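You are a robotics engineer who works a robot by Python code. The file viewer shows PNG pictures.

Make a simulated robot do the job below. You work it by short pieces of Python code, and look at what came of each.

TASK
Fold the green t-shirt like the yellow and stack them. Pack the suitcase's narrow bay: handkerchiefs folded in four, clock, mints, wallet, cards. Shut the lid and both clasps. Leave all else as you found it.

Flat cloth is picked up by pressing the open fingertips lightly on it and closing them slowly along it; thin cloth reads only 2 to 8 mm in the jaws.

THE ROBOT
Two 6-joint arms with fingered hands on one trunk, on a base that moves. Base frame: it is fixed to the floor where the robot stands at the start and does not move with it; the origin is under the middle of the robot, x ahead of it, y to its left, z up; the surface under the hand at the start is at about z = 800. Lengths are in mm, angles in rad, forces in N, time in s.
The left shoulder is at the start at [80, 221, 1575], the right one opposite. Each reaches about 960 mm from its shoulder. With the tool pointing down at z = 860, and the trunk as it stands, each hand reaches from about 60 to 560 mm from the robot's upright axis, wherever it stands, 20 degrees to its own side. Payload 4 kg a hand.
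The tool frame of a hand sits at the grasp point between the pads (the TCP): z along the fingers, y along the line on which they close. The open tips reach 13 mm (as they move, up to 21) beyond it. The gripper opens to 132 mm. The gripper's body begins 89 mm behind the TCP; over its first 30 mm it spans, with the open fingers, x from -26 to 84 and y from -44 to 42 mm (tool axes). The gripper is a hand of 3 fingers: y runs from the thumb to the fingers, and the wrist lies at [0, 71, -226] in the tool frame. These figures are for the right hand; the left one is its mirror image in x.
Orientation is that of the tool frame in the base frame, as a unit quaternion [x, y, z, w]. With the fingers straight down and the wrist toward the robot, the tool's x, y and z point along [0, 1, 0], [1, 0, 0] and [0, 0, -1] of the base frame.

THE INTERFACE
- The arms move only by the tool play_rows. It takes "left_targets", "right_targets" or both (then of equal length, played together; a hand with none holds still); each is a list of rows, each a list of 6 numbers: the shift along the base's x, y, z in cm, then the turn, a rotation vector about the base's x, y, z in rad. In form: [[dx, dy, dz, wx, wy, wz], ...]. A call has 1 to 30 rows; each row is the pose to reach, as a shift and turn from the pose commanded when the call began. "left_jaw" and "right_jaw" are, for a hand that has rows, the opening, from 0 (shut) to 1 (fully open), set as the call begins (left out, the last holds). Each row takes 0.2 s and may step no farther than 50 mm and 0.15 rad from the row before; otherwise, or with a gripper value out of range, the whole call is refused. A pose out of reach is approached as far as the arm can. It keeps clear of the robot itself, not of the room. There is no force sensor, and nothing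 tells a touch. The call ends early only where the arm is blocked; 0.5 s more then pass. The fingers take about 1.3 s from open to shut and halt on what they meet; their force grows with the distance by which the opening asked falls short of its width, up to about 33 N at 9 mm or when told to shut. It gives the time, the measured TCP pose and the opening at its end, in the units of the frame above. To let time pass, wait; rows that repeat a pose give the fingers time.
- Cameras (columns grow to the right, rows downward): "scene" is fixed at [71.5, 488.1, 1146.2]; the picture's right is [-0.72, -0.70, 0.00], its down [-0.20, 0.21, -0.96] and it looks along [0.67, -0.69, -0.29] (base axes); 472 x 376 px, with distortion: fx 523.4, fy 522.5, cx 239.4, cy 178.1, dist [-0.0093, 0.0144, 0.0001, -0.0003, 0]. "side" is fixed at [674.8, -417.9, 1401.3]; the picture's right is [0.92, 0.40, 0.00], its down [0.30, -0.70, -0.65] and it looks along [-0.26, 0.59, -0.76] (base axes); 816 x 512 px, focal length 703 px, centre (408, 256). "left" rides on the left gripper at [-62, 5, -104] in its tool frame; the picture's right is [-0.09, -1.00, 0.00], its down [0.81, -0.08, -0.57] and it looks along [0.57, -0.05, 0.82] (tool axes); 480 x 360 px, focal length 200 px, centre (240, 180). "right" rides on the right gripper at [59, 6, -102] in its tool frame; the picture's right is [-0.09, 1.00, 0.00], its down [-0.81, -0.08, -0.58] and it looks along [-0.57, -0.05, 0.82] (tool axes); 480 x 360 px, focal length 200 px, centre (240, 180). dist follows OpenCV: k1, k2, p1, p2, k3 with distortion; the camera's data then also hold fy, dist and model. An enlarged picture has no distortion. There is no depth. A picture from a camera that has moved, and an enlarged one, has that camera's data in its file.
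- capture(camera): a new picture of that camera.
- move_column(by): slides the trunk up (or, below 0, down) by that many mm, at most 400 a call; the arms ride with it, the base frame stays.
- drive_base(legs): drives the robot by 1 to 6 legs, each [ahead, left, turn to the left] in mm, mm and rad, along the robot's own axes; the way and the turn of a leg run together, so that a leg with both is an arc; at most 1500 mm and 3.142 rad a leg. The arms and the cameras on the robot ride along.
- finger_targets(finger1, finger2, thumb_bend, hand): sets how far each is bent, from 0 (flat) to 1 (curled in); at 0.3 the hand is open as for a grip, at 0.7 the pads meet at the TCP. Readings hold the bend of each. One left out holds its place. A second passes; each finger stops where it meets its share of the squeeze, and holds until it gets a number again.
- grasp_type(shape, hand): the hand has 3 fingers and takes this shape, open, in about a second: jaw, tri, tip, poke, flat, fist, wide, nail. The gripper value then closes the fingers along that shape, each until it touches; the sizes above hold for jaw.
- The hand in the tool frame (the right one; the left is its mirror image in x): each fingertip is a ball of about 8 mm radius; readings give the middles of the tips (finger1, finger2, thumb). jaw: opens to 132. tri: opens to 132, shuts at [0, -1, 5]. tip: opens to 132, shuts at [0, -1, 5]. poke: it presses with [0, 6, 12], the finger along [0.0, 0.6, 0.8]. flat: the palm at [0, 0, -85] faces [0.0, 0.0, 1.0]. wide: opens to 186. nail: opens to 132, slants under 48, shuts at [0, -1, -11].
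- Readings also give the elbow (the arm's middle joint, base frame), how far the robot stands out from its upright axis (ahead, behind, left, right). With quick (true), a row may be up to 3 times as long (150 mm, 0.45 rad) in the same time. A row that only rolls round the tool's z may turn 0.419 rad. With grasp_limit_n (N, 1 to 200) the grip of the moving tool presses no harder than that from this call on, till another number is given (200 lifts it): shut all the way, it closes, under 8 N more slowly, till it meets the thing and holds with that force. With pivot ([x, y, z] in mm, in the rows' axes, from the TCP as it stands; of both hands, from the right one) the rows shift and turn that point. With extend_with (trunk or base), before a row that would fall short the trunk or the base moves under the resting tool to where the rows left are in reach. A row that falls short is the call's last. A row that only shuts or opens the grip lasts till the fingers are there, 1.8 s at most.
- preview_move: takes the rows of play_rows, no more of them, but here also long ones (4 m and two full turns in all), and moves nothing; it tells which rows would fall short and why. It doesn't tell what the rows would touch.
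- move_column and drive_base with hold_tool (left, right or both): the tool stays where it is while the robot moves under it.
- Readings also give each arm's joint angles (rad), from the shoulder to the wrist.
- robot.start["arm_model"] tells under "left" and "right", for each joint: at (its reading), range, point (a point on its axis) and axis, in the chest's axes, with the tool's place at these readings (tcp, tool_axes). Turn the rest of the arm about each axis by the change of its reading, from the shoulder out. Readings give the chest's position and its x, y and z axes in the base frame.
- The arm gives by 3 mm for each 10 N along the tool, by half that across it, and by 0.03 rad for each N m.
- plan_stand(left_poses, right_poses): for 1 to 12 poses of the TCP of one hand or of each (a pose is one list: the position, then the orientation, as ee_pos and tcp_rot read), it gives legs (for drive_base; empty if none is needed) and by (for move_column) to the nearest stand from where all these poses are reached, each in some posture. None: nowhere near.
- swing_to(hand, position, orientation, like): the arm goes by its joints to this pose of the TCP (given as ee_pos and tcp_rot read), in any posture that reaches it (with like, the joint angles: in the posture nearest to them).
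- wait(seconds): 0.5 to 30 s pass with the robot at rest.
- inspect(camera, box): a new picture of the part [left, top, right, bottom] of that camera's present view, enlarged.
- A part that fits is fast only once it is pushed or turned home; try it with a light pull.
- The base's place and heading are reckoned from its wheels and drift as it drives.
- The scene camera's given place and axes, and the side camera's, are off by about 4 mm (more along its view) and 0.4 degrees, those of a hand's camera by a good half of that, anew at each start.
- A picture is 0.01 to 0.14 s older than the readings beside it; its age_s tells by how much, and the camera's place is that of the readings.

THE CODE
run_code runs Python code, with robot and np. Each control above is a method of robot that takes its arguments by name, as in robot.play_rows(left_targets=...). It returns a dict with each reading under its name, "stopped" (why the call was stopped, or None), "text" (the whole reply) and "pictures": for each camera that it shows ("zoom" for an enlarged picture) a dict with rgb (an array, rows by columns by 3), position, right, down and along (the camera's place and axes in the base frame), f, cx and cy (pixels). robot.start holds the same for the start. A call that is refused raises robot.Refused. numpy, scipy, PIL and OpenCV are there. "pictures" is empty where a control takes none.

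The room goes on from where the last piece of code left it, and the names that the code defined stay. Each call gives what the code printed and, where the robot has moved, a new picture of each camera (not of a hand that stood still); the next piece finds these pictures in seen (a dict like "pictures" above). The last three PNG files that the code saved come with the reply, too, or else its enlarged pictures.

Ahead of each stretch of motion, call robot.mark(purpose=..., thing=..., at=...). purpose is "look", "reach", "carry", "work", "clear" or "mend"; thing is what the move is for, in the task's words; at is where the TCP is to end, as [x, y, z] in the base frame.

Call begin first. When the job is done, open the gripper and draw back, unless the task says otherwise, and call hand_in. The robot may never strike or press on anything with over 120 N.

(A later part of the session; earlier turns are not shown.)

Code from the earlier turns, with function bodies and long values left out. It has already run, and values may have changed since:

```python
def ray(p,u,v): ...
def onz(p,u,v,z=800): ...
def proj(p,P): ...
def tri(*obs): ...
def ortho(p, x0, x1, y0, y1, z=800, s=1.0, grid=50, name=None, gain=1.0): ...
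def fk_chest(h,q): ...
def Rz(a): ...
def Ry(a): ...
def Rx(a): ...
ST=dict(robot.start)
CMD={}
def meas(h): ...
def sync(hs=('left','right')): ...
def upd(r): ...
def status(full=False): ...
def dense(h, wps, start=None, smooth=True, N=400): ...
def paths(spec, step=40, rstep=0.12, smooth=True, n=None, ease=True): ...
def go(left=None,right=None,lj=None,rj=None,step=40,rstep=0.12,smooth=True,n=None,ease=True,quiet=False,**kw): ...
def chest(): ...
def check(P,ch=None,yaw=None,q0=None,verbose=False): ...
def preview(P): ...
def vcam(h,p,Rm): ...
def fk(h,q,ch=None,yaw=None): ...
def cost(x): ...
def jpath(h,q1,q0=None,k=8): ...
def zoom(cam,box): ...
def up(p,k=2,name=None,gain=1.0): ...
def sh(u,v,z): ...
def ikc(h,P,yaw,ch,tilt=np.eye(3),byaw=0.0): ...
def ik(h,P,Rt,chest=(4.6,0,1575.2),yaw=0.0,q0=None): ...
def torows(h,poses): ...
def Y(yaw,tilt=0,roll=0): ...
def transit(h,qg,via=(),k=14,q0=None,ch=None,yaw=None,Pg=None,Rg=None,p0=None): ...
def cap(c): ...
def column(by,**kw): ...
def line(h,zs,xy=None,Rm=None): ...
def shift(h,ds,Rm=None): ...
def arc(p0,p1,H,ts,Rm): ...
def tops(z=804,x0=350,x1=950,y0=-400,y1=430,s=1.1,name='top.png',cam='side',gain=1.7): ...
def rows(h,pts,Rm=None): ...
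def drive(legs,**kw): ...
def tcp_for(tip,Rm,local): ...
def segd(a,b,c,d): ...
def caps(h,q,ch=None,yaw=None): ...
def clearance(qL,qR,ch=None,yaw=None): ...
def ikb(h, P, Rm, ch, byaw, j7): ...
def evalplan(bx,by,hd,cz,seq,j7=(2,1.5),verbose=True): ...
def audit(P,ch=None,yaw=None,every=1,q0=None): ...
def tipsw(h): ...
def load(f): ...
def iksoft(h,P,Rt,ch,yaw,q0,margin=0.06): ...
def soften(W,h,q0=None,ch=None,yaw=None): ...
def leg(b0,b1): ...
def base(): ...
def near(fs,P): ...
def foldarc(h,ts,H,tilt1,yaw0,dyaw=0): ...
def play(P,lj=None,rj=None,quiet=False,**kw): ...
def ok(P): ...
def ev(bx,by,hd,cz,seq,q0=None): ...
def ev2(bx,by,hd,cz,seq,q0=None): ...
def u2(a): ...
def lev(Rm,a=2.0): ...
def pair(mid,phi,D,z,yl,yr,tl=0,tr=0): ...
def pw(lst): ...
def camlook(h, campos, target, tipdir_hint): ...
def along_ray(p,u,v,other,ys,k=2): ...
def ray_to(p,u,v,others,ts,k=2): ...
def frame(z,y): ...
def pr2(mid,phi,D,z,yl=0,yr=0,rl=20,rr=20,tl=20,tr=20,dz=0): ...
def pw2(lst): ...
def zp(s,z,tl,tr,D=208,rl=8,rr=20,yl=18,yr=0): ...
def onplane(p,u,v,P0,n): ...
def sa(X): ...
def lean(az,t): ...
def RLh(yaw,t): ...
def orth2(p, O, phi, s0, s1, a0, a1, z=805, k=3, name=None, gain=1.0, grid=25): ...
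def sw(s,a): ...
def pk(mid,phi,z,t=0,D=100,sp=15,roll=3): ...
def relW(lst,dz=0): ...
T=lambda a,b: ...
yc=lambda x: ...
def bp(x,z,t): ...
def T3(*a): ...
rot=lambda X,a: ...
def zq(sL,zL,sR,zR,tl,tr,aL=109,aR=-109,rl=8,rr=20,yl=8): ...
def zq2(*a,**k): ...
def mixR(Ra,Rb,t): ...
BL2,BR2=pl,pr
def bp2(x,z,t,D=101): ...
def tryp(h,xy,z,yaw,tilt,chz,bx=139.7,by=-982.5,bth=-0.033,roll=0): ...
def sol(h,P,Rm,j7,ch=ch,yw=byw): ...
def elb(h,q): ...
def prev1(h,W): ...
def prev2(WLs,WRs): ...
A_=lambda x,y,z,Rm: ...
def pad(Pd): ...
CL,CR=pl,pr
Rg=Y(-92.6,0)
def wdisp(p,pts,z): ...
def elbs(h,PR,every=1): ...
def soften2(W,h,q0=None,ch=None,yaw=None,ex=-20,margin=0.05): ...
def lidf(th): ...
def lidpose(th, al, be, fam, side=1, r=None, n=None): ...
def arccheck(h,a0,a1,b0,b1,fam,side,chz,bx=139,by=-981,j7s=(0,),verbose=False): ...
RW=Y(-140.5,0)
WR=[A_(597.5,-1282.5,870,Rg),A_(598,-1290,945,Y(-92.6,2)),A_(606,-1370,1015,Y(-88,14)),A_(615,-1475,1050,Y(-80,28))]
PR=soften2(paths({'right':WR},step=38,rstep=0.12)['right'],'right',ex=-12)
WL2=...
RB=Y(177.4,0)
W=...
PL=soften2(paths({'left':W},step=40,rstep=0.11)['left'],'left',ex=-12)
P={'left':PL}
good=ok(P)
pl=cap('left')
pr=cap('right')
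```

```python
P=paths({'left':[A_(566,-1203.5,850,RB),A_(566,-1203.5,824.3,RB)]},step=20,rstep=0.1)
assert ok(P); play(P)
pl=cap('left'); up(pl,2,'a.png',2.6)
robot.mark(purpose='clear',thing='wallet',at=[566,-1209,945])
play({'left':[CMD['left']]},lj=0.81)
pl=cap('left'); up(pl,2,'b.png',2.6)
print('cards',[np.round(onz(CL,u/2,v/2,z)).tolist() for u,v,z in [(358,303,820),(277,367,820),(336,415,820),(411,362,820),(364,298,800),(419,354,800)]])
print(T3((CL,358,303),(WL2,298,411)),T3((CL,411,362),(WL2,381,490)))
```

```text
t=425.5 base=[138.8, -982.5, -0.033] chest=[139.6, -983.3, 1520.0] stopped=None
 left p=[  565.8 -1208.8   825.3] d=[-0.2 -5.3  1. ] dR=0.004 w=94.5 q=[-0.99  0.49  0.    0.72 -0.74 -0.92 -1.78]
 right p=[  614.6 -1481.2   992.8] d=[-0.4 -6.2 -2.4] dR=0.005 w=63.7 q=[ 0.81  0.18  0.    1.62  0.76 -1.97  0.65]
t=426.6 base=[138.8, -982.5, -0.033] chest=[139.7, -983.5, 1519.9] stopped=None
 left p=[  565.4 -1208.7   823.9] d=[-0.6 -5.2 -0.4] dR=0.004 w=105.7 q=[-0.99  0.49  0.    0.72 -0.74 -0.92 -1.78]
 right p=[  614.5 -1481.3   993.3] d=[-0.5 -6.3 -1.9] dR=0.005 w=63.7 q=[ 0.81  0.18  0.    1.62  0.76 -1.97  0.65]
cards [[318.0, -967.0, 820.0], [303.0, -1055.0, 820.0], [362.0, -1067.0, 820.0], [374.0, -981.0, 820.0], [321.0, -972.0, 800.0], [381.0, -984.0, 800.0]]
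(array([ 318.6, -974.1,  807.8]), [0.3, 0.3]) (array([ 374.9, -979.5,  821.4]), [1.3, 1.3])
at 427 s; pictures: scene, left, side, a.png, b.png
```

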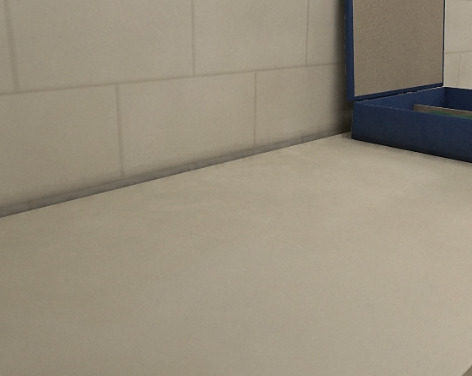

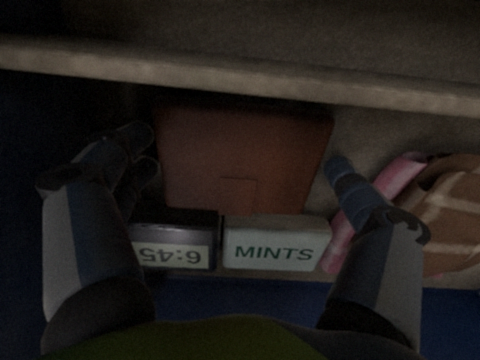

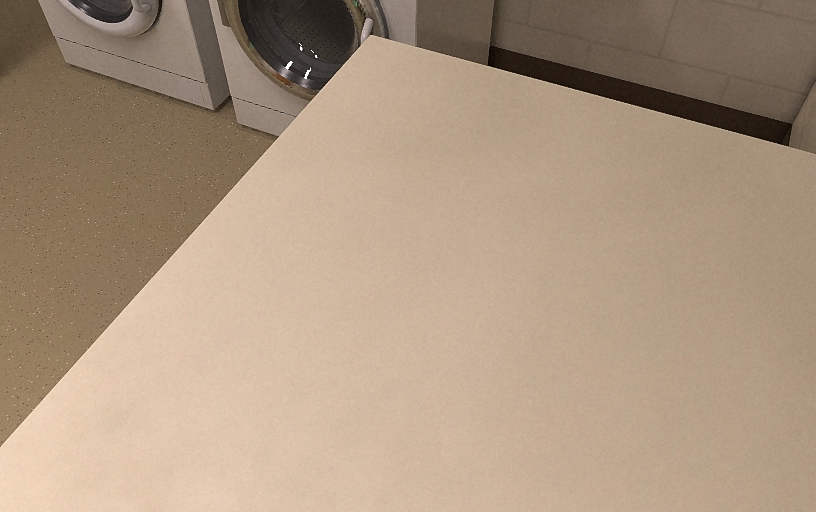

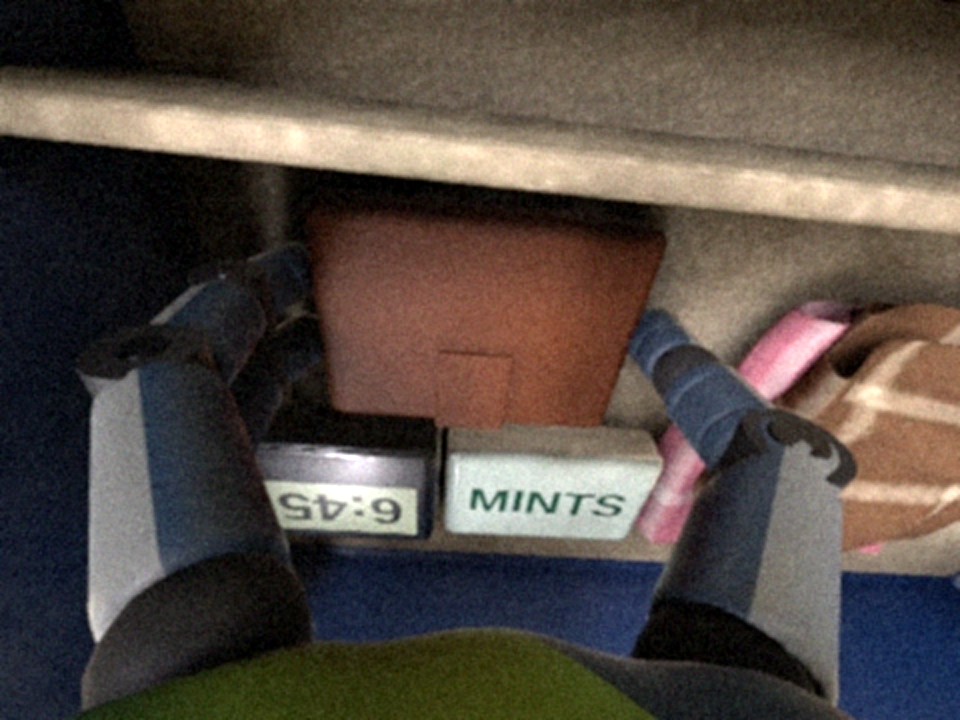

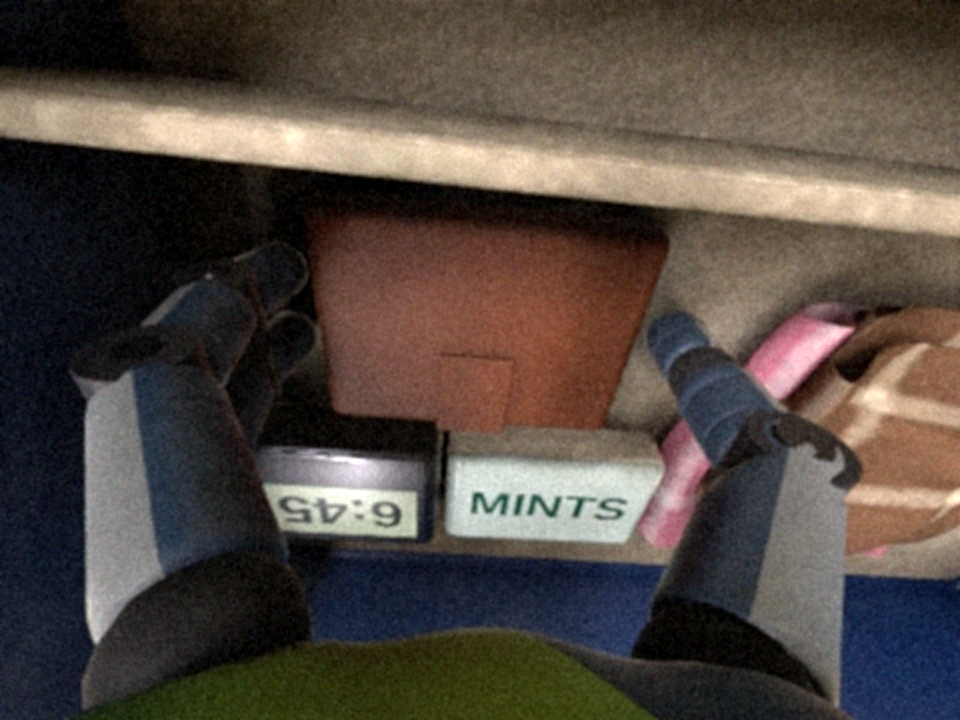

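```python
print('handle R corner',T3((CR,836,210),(CL,349,533)),T3((CR,836,210),(BL2,222,97)))
for z in (850,860): print('handle L corner',np.round(onz(CL,440/2,470/2,z)))
RC=Y(170.5,0)
W=[A_(566,-1203.5,880,RB),A_(556,-1194,938,RB),A_(470,-1120,950,Y(175,0)),A_(375,-1040,935,Y(172,0)),A_(340,-1014,895,RC),A_(339,-1013,862,RC)]
PL=soften2(paths({'left':W},step=38,rstep=0.11)['left'],'left',ex=-12)
P={'left':PL}; print(len(PL)); good=ok(P); elbs('left',PL,1); audit(P,every=4)
```

```text
handle R corner (array([  439.3, -1149.8,   855.9]), [0.4, 0.4]) (array([  433.8, -1147.9,   860.7]), [0.1, 0.1])
handle L corner [  448. -1031.   850.]
handle L corner [  441. -1021.   860.]
13
1 [  566. -1204.   847.] [-0.98  0.44  0.    0.88 -0.68 -0.99 -1.88] [ 183.   61. -323.] 0
2 [  566. -1203.   884.] [-0.98  0.39  0.    1.06 -0.63 -1.1  -1.98] [ 176.   73. -331.] 0
3 [  562. -1200.   921.] [-0.98  0.35  0.    1.22 -0.6  -1.2  -2.06] [ 168.   83. -338.] 0
4 [  543. -1183.   943.] [-1.    0.28  0.    1.4  -0.58 -1.29 -2.11] [ 152.  104. -350.] 0
5 [  515. -1159.   948.] [-1.02  0.18  0.    1.55 -0.58 -1.33 -2.13] [ 130.  133. -362.] 0
6 [  487. -1134.   950.] [-1.05  0.08  0.    1.67 -0.58 -1.37 -2.13] [ 110.  161. -370.] 0
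7 [  458. -1110.   950.] [-1.09 -0.01  0.    1.78 -0.59 -1.39 -2.12] [  92.  191. -375.] 0
8 [  430. -1086.   947.] [-1.13 -0.1   0.    1.87 -0.6  -1.41 -2.1 ] [  76.  222. -377.] 0
9 [  402. -1062.   942.] [-1.18 -0.19  0.    1.94 -0.61 -1.41 -2.06] [  63.  254. -375.] 0
10 [  374. -1039.   935.] [-1.24 -0.28  0.    1.99 -0.63 -1.41 -2.  ] [  55.  285. -370.] 0
11 [  349. -1021.   915.] [-1.31 -0.35  0.    1.99 -0.65 -1.38 -1.91] [  53.  311. -365.] 0
12 [  339. -1013.   881.] [-1.35 -0.37  0.    1.9  -0.67 -1.31 -1.83] [  54.  318. -363.] 0
13 [  339. -1013.   862.] [-1.35 -0.36  0.    1.84 -0.68 -1.27 -1.79] [  55.  315. -364.] 0
0  l [  566. -1204.   847.] z[ 0.  0. -1.] e0 dq0.16 low877 | (117, 'wrist-upper')
4  l [  515. -1159.   948.] z[ 0.  0. -1.] e0 dq0.15 low978 | (75, 'wrist-upper')
8  l [  402. -1062.   942.] z[ 0.  0. -1.] e0 dq0.09 low972 | (103, 'wrist-upper')
12  l [  339. -1013.   862.] z[ 0.  0. -1.] e0 dq0.06 low892 | (165, 'wrist-upper')
at 427 s; pictures: scene, side
```

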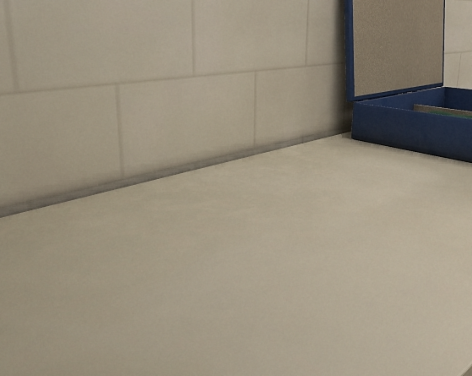

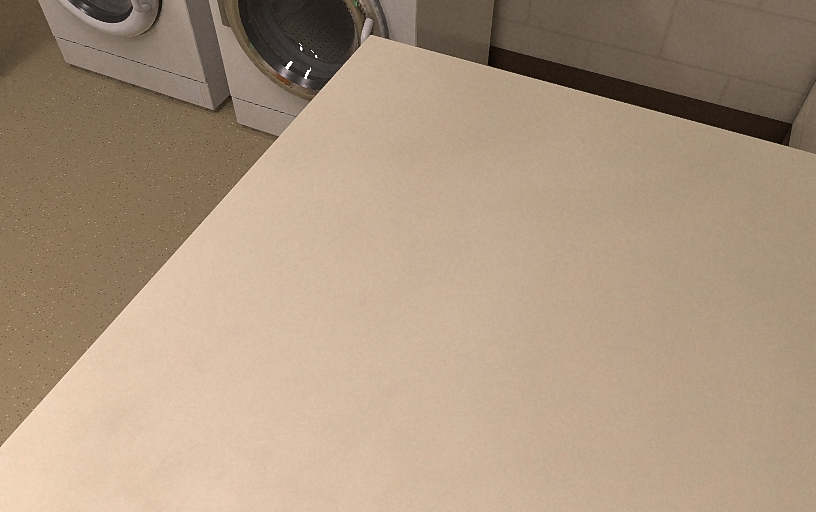

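```python
assert good
robot.mark(purpose='reach',thing='cards',at=[339,-1018,817])
play(P)
pl=cap('left'); up(pl,2,'a.png',2.0); CD=pl
ortho(pl,250,480,-1130,-900,z=820,s=3,grid=25,gain=2.0,name='c.png')
```

```text
t=429.8 base=[138.8, -982.5, -0.033] chest=[138.9, -982.2, 1519.9] stopped=None
 left p=[  338.8 -1018.5   862.3] d=[-0.2 -5.5  0.3] dR=0.003 w=105.3 q=[-1.36 -0.34  0.    1.83 -0.69 -1.29 -1.78]
 right p=[  614.7 -1481.3   993.3] d=[-0.3 -6.3 -1.9] dR=0.005 w=63.7 q=[ 0.81  0.18  0.    1.62  0.76 -1.97  0.65]
at 430 s; pictures: scene, left, side, a.png, c.png
```

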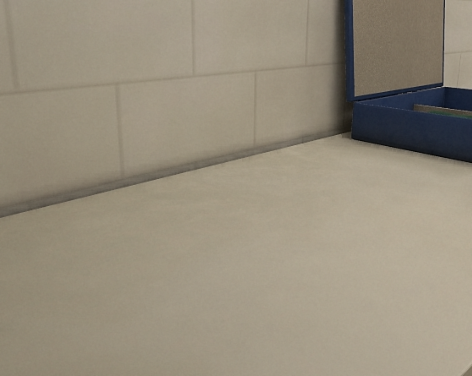

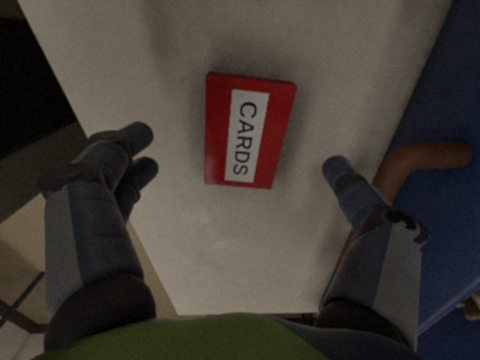

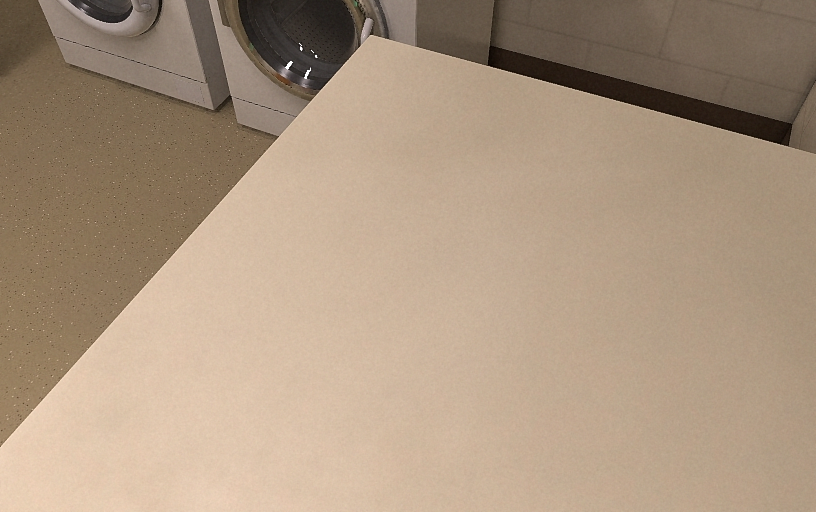

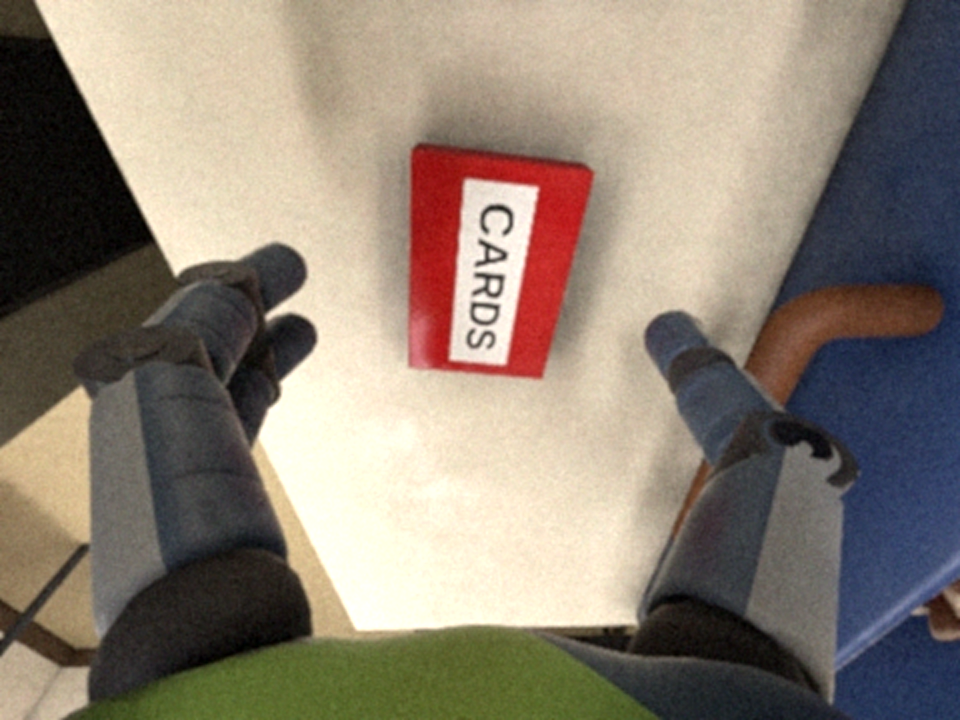

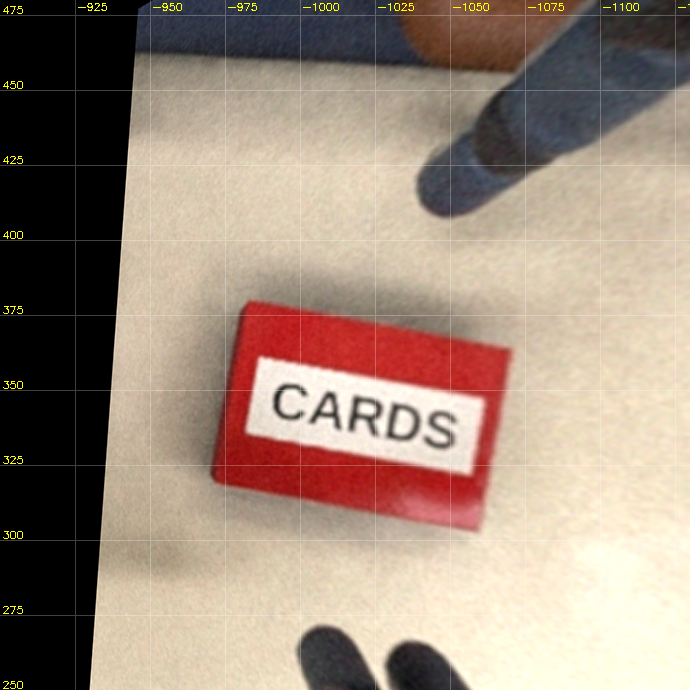

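```python
RC=Y(169.7,0)
P=paths({'left':[A_(341.5,-1015.5,816.8,RC)]},step=15,rstep=0.08)
assert ok(P); play(P,lj=0.62,quiet=True)
play({'left':[CMD['left']]},lj=0,grasp_limit_n=15)
pl=cap('left'); up(pl,2,'a.png',2.0)
W=[A_(341.5,-1016,870,RC),A_(358,-1030,932,RC),A_(450,-1105,957,Y(173,0)),A_(550,-1188,945,RB),A_(580,-1212,890,RB)]
PL=soften2(paths({'left':W},step=38,rstep=0.11)['left'],'left',ex=-12)
P={'left':PL}; print(len(PL)); good=ok(P); elbs('left',PL,1)
if good and 58<ST['left_gripper_width_mm' if 'left_gripper_width_mm' in ST else [k for k in ST if k.startswith('left') and ('open' in k or 'width' in k)][0]]<66:
    robot.mark(purpose='carry',thing='cards',at=[580,-1218,847])
    play(P)
    pl=cap('left'); up(pl,2,'b.png',2.6); pr=cap('right'); up(pr,2,'c.png',1.3)
```

```text
t=432.9 base=[138.8, -982.5, -0.033] chest=[139.0, -982.1, 1519.9] stopped=None
 left p=[  341.5 -1020.3   816.4] d=[ 0.  -4.8 -0.4] dR=0.006 w=58.8 q=[-1.35 -0.31  0.    1.67 -0.71 -1.18 -1.71]
 right p=[  614.8 -1481.2   993.3] d=[-0.2 -6.2 -1.9] dR=0.005 w=63.7 q=[ 0.81  0.18  0.    1.62  0.76 -1.97  0.65]
13
1 [  342. -1016.   839.] [-1.34 -0.34  0.    1.75 -0.69 -1.21 -1.77] [  56.  306. -366.] 0
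2 [  342. -1016.   875.] [-1.34 -0.36  0.    1.88 -0.67 -1.29 -1.84] [  54.  313. -364.] 0
3 [  348. -1022.   911.] [-1.31 -0.35  0.    1.97 -0.65 -1.36 -1.92] [  53.  310. -365.] 0
4 [  366. -1036.   938.] [-1.26 -0.3   0.    2.01 -0.63 -1.41 -2.01] [  54.  291. -369.] 0
5 [  393. -1058.   949.] [-1.2  -0.21  0.    1.98 -0.61 -1.42 -2.08] [  61.  260. -374.] 0
6 [  421. -1081.   955.] [-1.14 -0.12  0.    1.91 -0.59 -1.42 -2.12] [  73.  229. -376.] 0
7 [  449. -1104.   957.] [-1.1  -0.04  0.    1.83 -0.58 -1.4  -2.15] [  88.  199. -376.] 0
8 [  477. -1127.   956.] [-1.06  0.06  0.    1.72 -0.58 -1.38 -2.16] [ 105.  170. -372.] 0
9 [  505. -1151.   954.] [-1.03  0.15  0.    1.6  -0.58 -1.35 -2.15] [ 124.  141. -365.] 0
10 [  533. -1174.   949.] [-1.    0.24  0.    1.46 -0.58 -1.32 -2.13] [ 145.  113. -354.] 0
11 [  559. -1195.   938.] [-0.98  0.34  0.    1.29 -0.59 -1.25 -2.09] [ 165.   87. -340.] 0
12 [  574. -1208.   907.] [-0.97  0.41  0.    1.1  -0.61 -1.14 -2.03] [ 180.   69. -328.] 0
13 [  580. -1212.   890.] [-0.97  0.44  0.    0.99 -0.63 -1.08 -1.99] [ 187.   60. -322.] 0
t=436.2 base=[138.8, -982.5, -0.033] chest=[139.8, -983.4, 1519.9] stopped=None
 left p=[  579.5 -1217.4   889.7] d=[-0.5 -5.4 -0.3] dR=0.005 w=58.4 q=[-0.98  0.45  0.    0.99 -0.64 -1.09 -1.97]
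 right p=[  614.5 -1481.1   993.3] d=[-0.5 -6.1 -1.9] dR=0.005 w=63.7 q=[ 0.81  0.18  0.    1.62  0.76 -1.97  0.65]
at 436 s; pictures: scene, left, side, a.png, b.png, c.png
```

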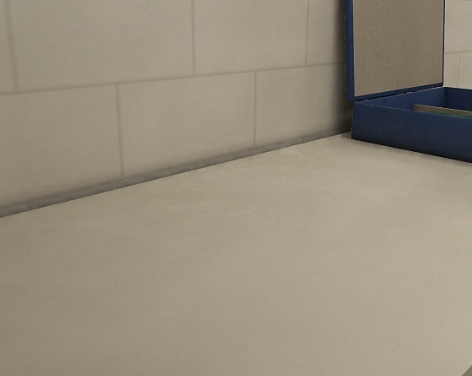

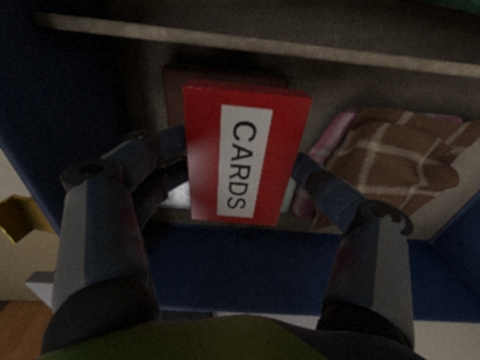

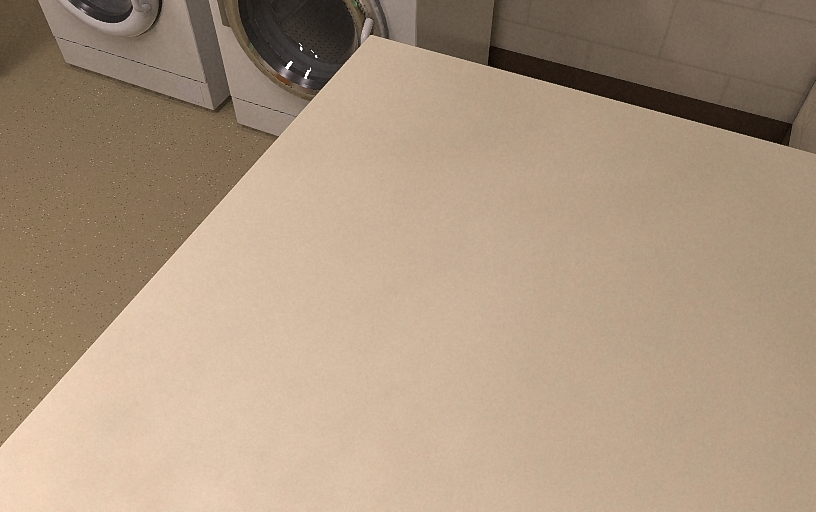

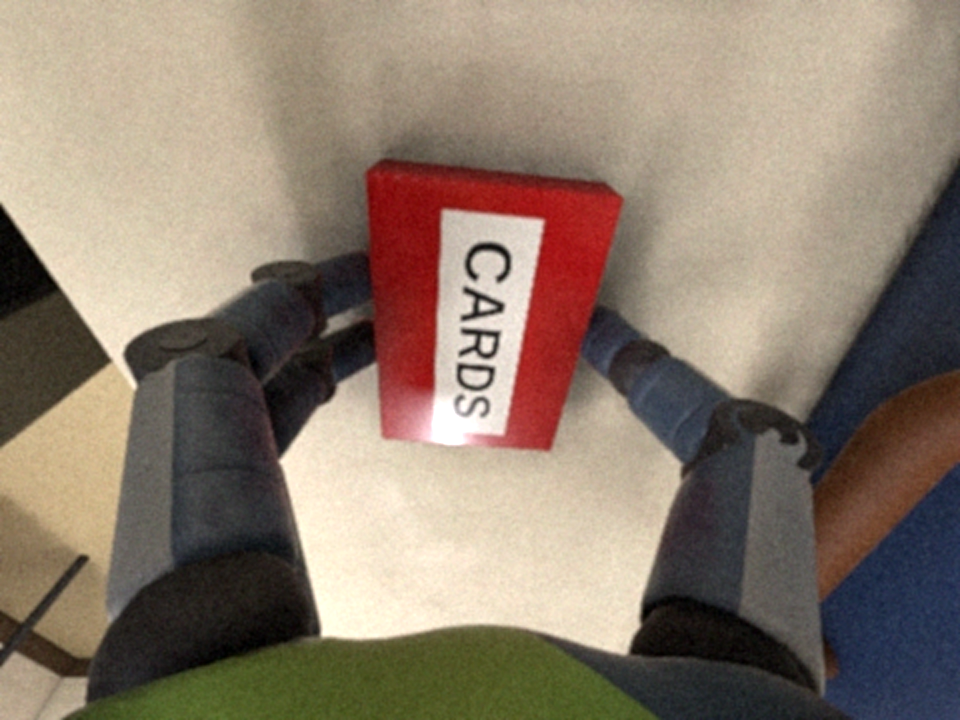

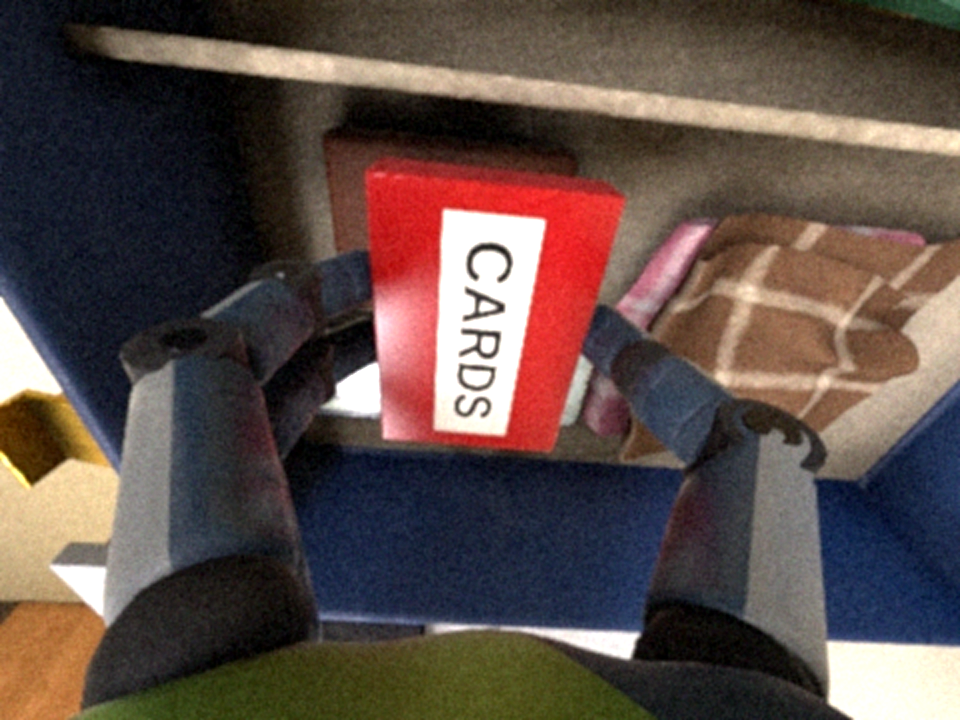

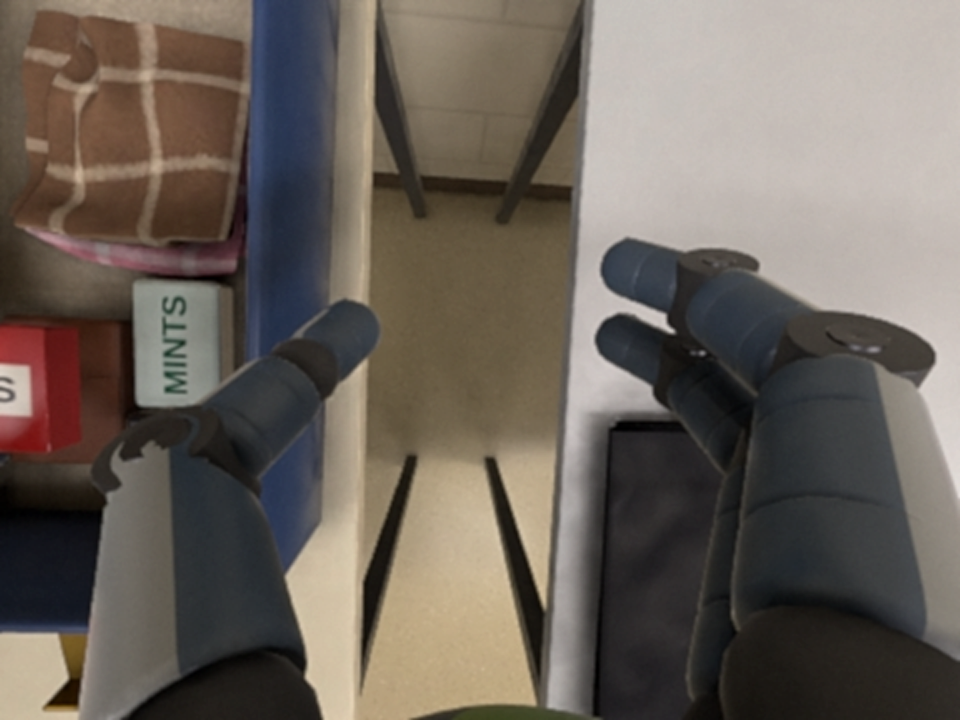

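```python
for z in (820,824,828,832):
    a=onz(pl,325/2,141/2,z); b=onz(pl,578/2,163/2,z); print(z,np.round(a),np.round(b),round(np.linalg.norm(a-b),1))
for z in (816,818,820,822):
    a=onz(WL2,339/2,184/2,z); b=onz(WL2,627/2,210/2,z); print(z,round(np.linalg.norm(a-b),1))
```

```text
820 [  518. -1177.   820.] [  616. -1179.   820.] 99.0
824 [  519. -1176.   824.] [  616. -1179.   824.] 96.7
828 [  520. -1175.   828.] [  615. -1178.   828.] 94.4
832 [  522. -1175.   832.] [  614. -1178.   832.] 92.2
816 96.0
818 94.7
820 93.3
822 91.9
at 436 s; pictures: none, as the robot has not moved
```

```python
P=paths({'left':[A_(584,-1210,865,RB),A_(584,-1210,843.8,RB)]},step=16,rstep=0.1)
assert ok(P); play(P)
robot.mark(purpose='clear',thing='cards',at=[584,-1215,940])
play({'left':[CMD['left']]},lj=0.55)
pl=cap('left'); up(pl,2,'b.png',2.6); pr=cap('right'); up(pr,2,'c.png',1.3)
```

```text
t=437.4 base=[138.8, -982.5, -0.033] chest=[139.4, -982.9, 1520.0] stopped=None
 left p=[  584.1 -1215.8   845.5] d=[ 0.1 -5.8  1.7] dR=0.008 w=58.4 q=[-0.97  0.52  0.    0.75 -0.7  -0.94 -1.85]
 right p=[  614.3 -1480.8   993.5] d=[-0.7 -5.8 -1.7] dR=0.004 w=63.7 q=[ 0.81  0.18  0.    1.62  0.76 -1.97  0.65]
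t=439.4 base=[138.8, -982.5, -0.033] chest=[140.0, -983.6, 1519.9] stopped=None
 left p=[  584.2 -1214.9   844.3] d=[ 0.2 -4.9  0.5] dR=0.004 w=72.1 q=[-0.97  0.51  0.    0.75 -0.71 -0.94 -1.85]
 right p=[  614.7 -1481.4   993.2] d=[-0.3 -6.4 -2. ] dR=0.005 w=63.7 q=[ 0.81  0.18  0.    1.62  0.76 -1.97  0.65]
at 439 s; pictures: scene, left, side, b.png, c.png
```

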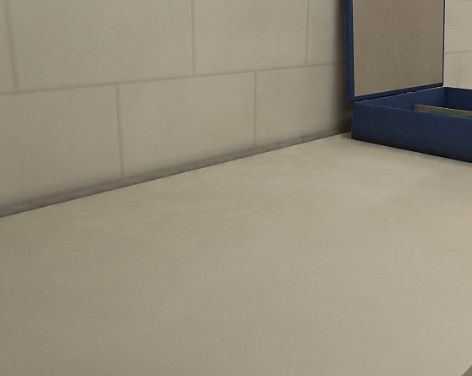

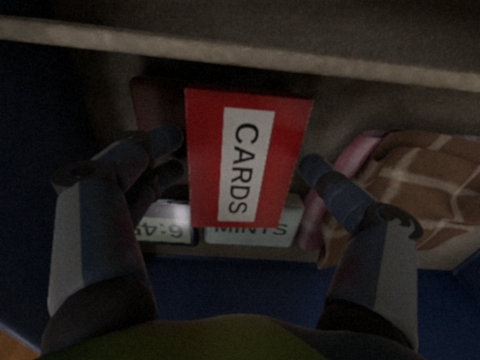

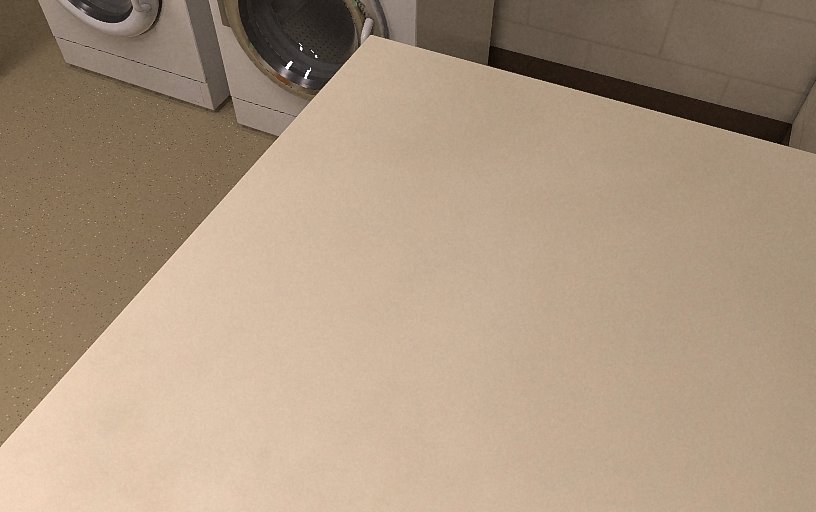

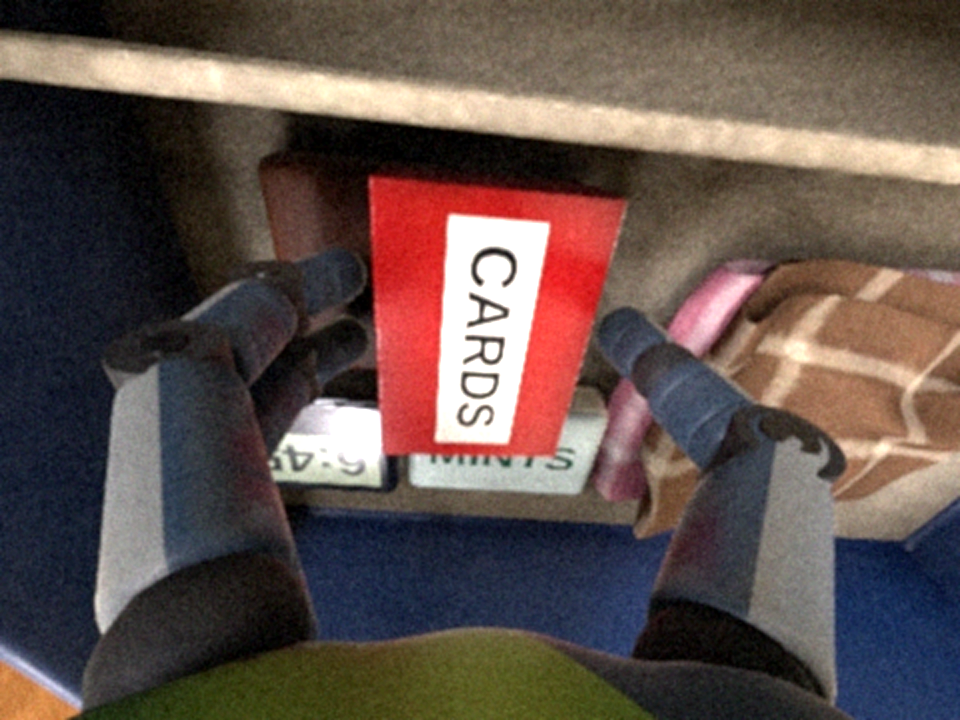

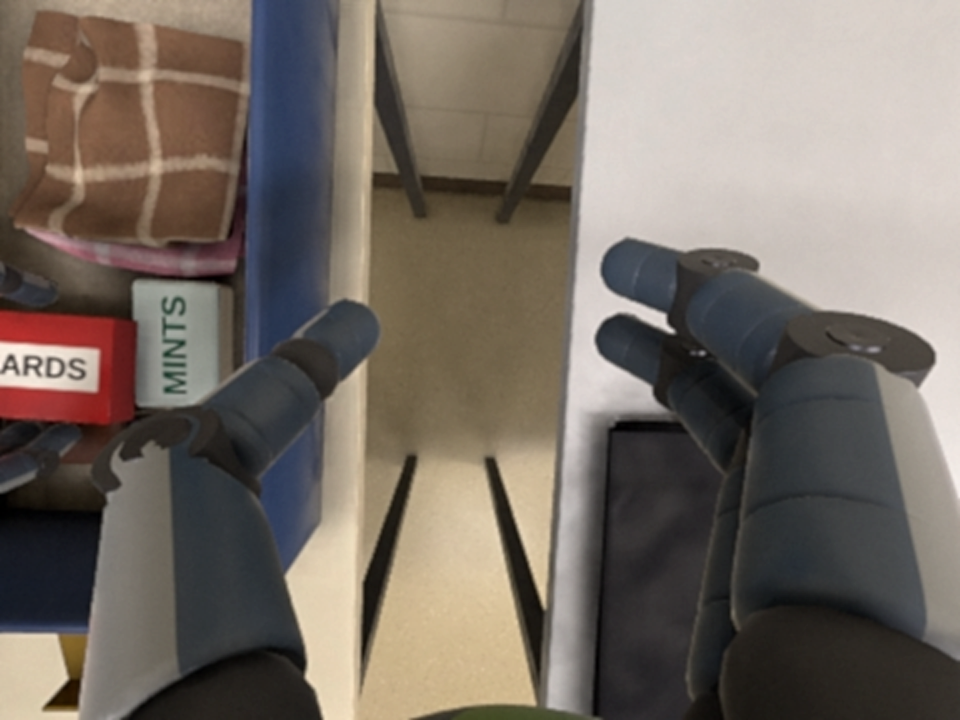

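```python
zr=zoom('right',[0,0,140,150]); up(zr,2,'a.png',1.4); ZR5=zr
pz=load('pics/619_zoom.png'); up(pz,2,'b.png',2.6)
```

```text
at 439 s; pictures: a.png, b.png
```

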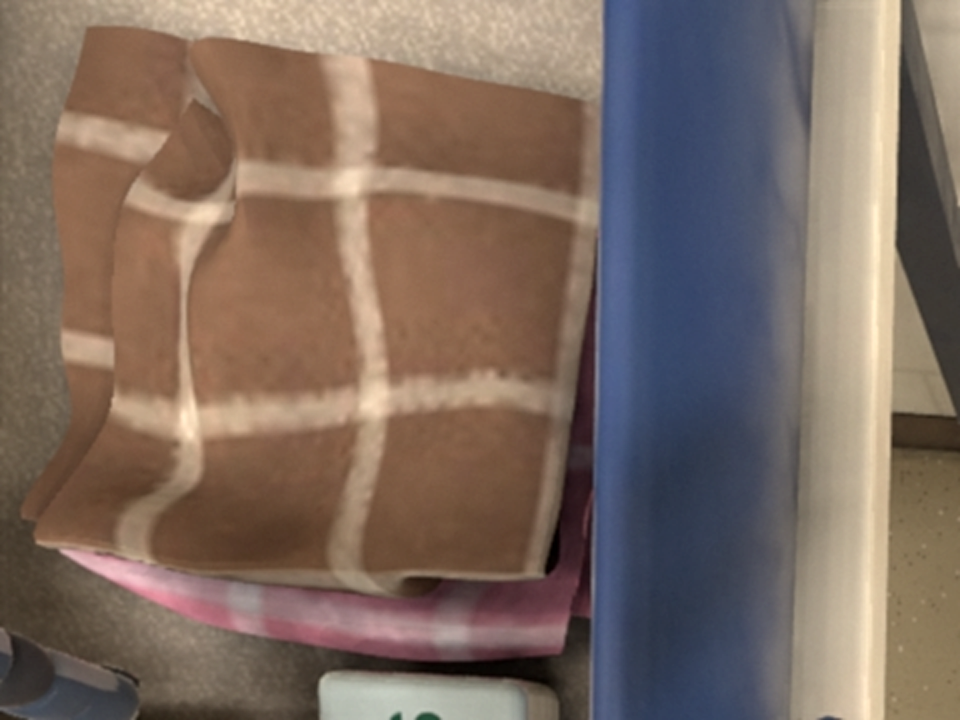

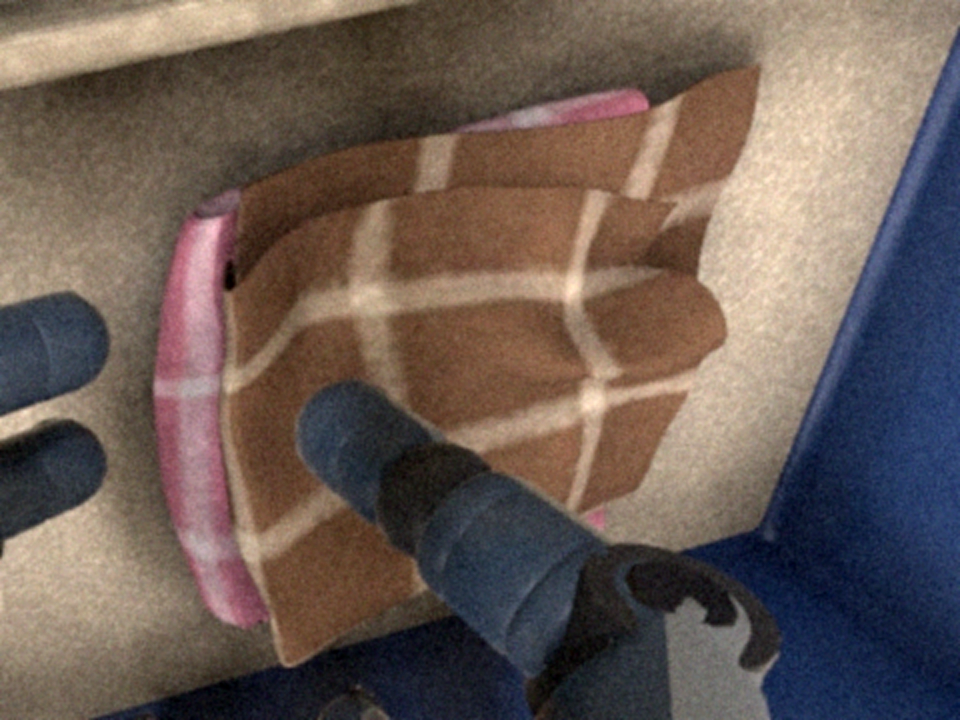

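```python
for nm,a,b in [('2nd corner',(88,27),(760,67)),('top corner',(195,99),(673,205)),('crest',(200,40),(715,300)),('cross',(190,212),(573,287)),('stripe end',(128,192),(597,191)),('cross2',(190,425),(368,298)),('cross3',(350,182),(592,398)),('far right',(590,100),(640,490)),('near left top',(38,542),(232,290)),('near left low',(24,517),(241,189)),('near right',(548,575),(288,666))]:
    print(nm,T3((zr,*a),(pz,*b)))
```

```text
2nd corner (array([  808.8, -1206.4,   812.3]), [0.9, 0.9])
top corner (array([  791. , -1233.7,   814.2]), [0.6, 0.6])
crest (array([  791.9, -1252.3,   833.9]), [0.2, 0.2])
cross (array([  755.9, -1240.9,   826.8]), [0.6, 0.6])
stripe end (array([  763.3, -1221.1,   820.9]), [0.9, 0.9])
cross2 (array([  705.5, -1231.6,   819.8]), [1.0, 1.0])
cross3 (array([  767.1, -1278.6,   824.5]), [0.9, 0.9])
far right (array([  799.6, -1333.7,   812.1]), [1.4, 1.4])
near left top (array([  669.3, -1211. ,   839.5]), [0.8, 0.8])
near left low (array([  677.7, -1196. ,   827.1]), [0.4, 0.4])
near right (array([  665.4, -1332.3,   838.8]), [1.0, 1.0])
at 439 s; pictures: none, as the robot has not moved
```

```python
W=[A_(584,-1210,890,RB),A_(595,-1200,965,Y(177.4,3)),A_(680,-1150,1160,Y(177.4,22)),A_(815,-1108,1360,Y(177.4,38))]
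PL=soften2(paths({'left':W},step=45,rstep=0.11)['left'],'left',ex=-12)
P={'left':PL}; print(len(PL)); good=ok(P); elbs('left',PL,2); audit(P,every=3)
Pe,Re=W[-1]; cam=Pe+Re@np.array([-62,5,-104.]); 
pv=dict(position=cam,right=Re@np.array([-0.09,-1,0]),down=Re@np.array([0.81,-0.08,-0.57]),along=Re@np.array([0.57,-0.05,0.82]),f=200,cx=240,cy=180)
try: print(proj(pv,np.array([[937,-1081,1338.],[937,-1140,1338],[937,-1380,1320],[990,-1110,1338]])))
except Exception as e: print(e)
```

```text
15
1 [  584. -1210.   869.] [-0.96  0.46  0.    0.9  -0.66 -1.02 -1.94] [ 192.   56. -318.] 0
3 [  592. -1202.   951.] [-0.95  0.39  0.    1.25 -0.62 -1.22 -2.11] [ 179.   76. -332.] 0
5 [  615. -1186.  1029.] [-0.94  0.36  0.    1.49 -0.67 -1.32 -2.23] [ 175.   86. -337.] 0
7 [  649. -1165.  1102.] [-0.9   0.37  0.    1.65 -0.73 -1.34 -2.35] [ 182.   88. -336.] 0
9 [  688. -1147.  1174.] [-0.85  0.41  0.    1.75 -0.76 -1.34 -2.47] [ 199.   81. -327.] 0
11 [  730. -1131.  1244.] [-0.79  0.5   0.    1.79 -0.75 -1.32 -2.58] [ 227.   69. -310.] 0
13 [  777. -1117.  1311.] [-0.72  0.61  0.    1.78 -0.73 -1.28 -2.67] [ 261.   58. -284.] 0
15 [  815. -1108.  1360.] [-0.67  0.7   0.    1.73 -0.71 -1.23 -2.72] [ 288.   51. -261.] 0
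0  l [  584. -1210.   869.] z[ 0.  0. -1.] e0 dq0.15 low899 | (118, 'wrist-fore')
3  l [  601. -1195.   991.] z[ 0.1 -0.  -1. ] e0 dq0.13 low1018 | (111, 'wrist-fore')
6  l [  649. -1165.  1102.] z[ 0.3  0.  -1. ] e0 dq0.07 low1122 | (147, 'wrist-upper')
9  l [  708. -1139.  1209.] z[ 0.4  0.  -0.9] e0 dq0.06 low1138 | (186, 'fore-upper')
12  l [  777. -1117.  1311.] z[ 0.6  0.  -0.8] e0 dq0.06 low1173 | (222, 'fore-upper')
14  l [  815. -1108.  1360.] z[ 0.6 -0.  -0.8] e0 dq0.03 low1197 | (238, 'upper-upper')
(array([[331.11,  92.97],
       [314.52, 150.7 ],
       [272.3 , 264.66],
       [349.04, 115.88]]), array([183.23, 216.96, 365.53, 227.57]))
at 439 s; pictures: scene, side
```

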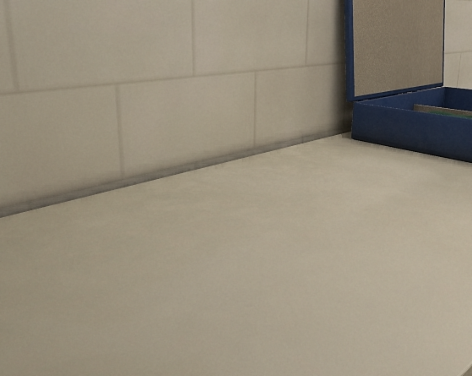

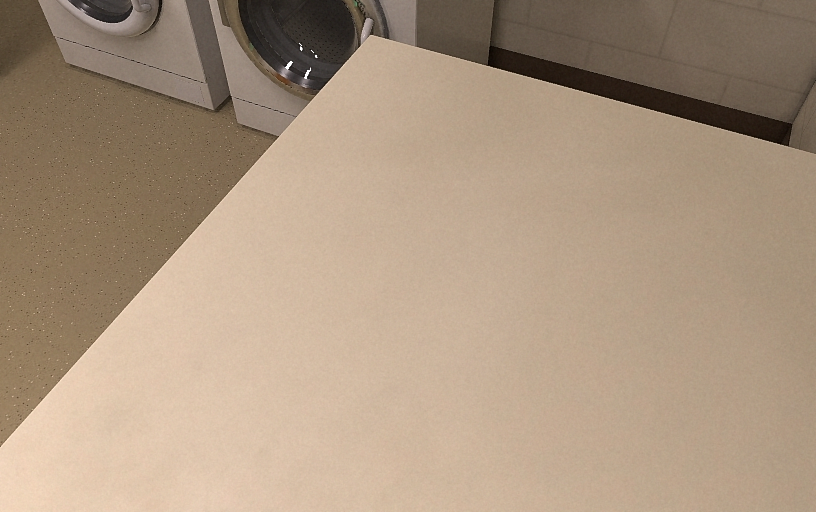

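```python
Wa=W[:3]
PL=soften2(paths({'left':Wa},step=45,rstep=0.11)['left'],'left',ex=-12)
P={'left':PL}; assert ok(P)
robot.mark(purpose='reach',thing='suitcase lid',at=[937,-1110,1338])
play(P)
pl=cap('left'); up(pl,2,'a.png',2.2); LK0=pl; pr=cap('right'); up(pr,2,'c.png',1.3)
```

```text
t=441.7 base=[138.8, -982.5, -0.033] chest=[140.0, -983.3, 1519.9] stopped=None
 left p=[  680.3 -1155.   1160.3] d=[ 0.3 -5.   0.3] dR=0.003 w=72.1 q=[-0.87  0.41  0.    1.73 -0.77 -1.35 -2.44]
 right p=[  614.6 -1481.4   993.2] d=[-0.4 -6.4 -2. ] dR=0.005 w=63.7 q=[ 0.81  0.18  0.    1.62  0.76 -1.97  0.65]
at 442 s; pictures: scene, left, side, a.png, c.png
```

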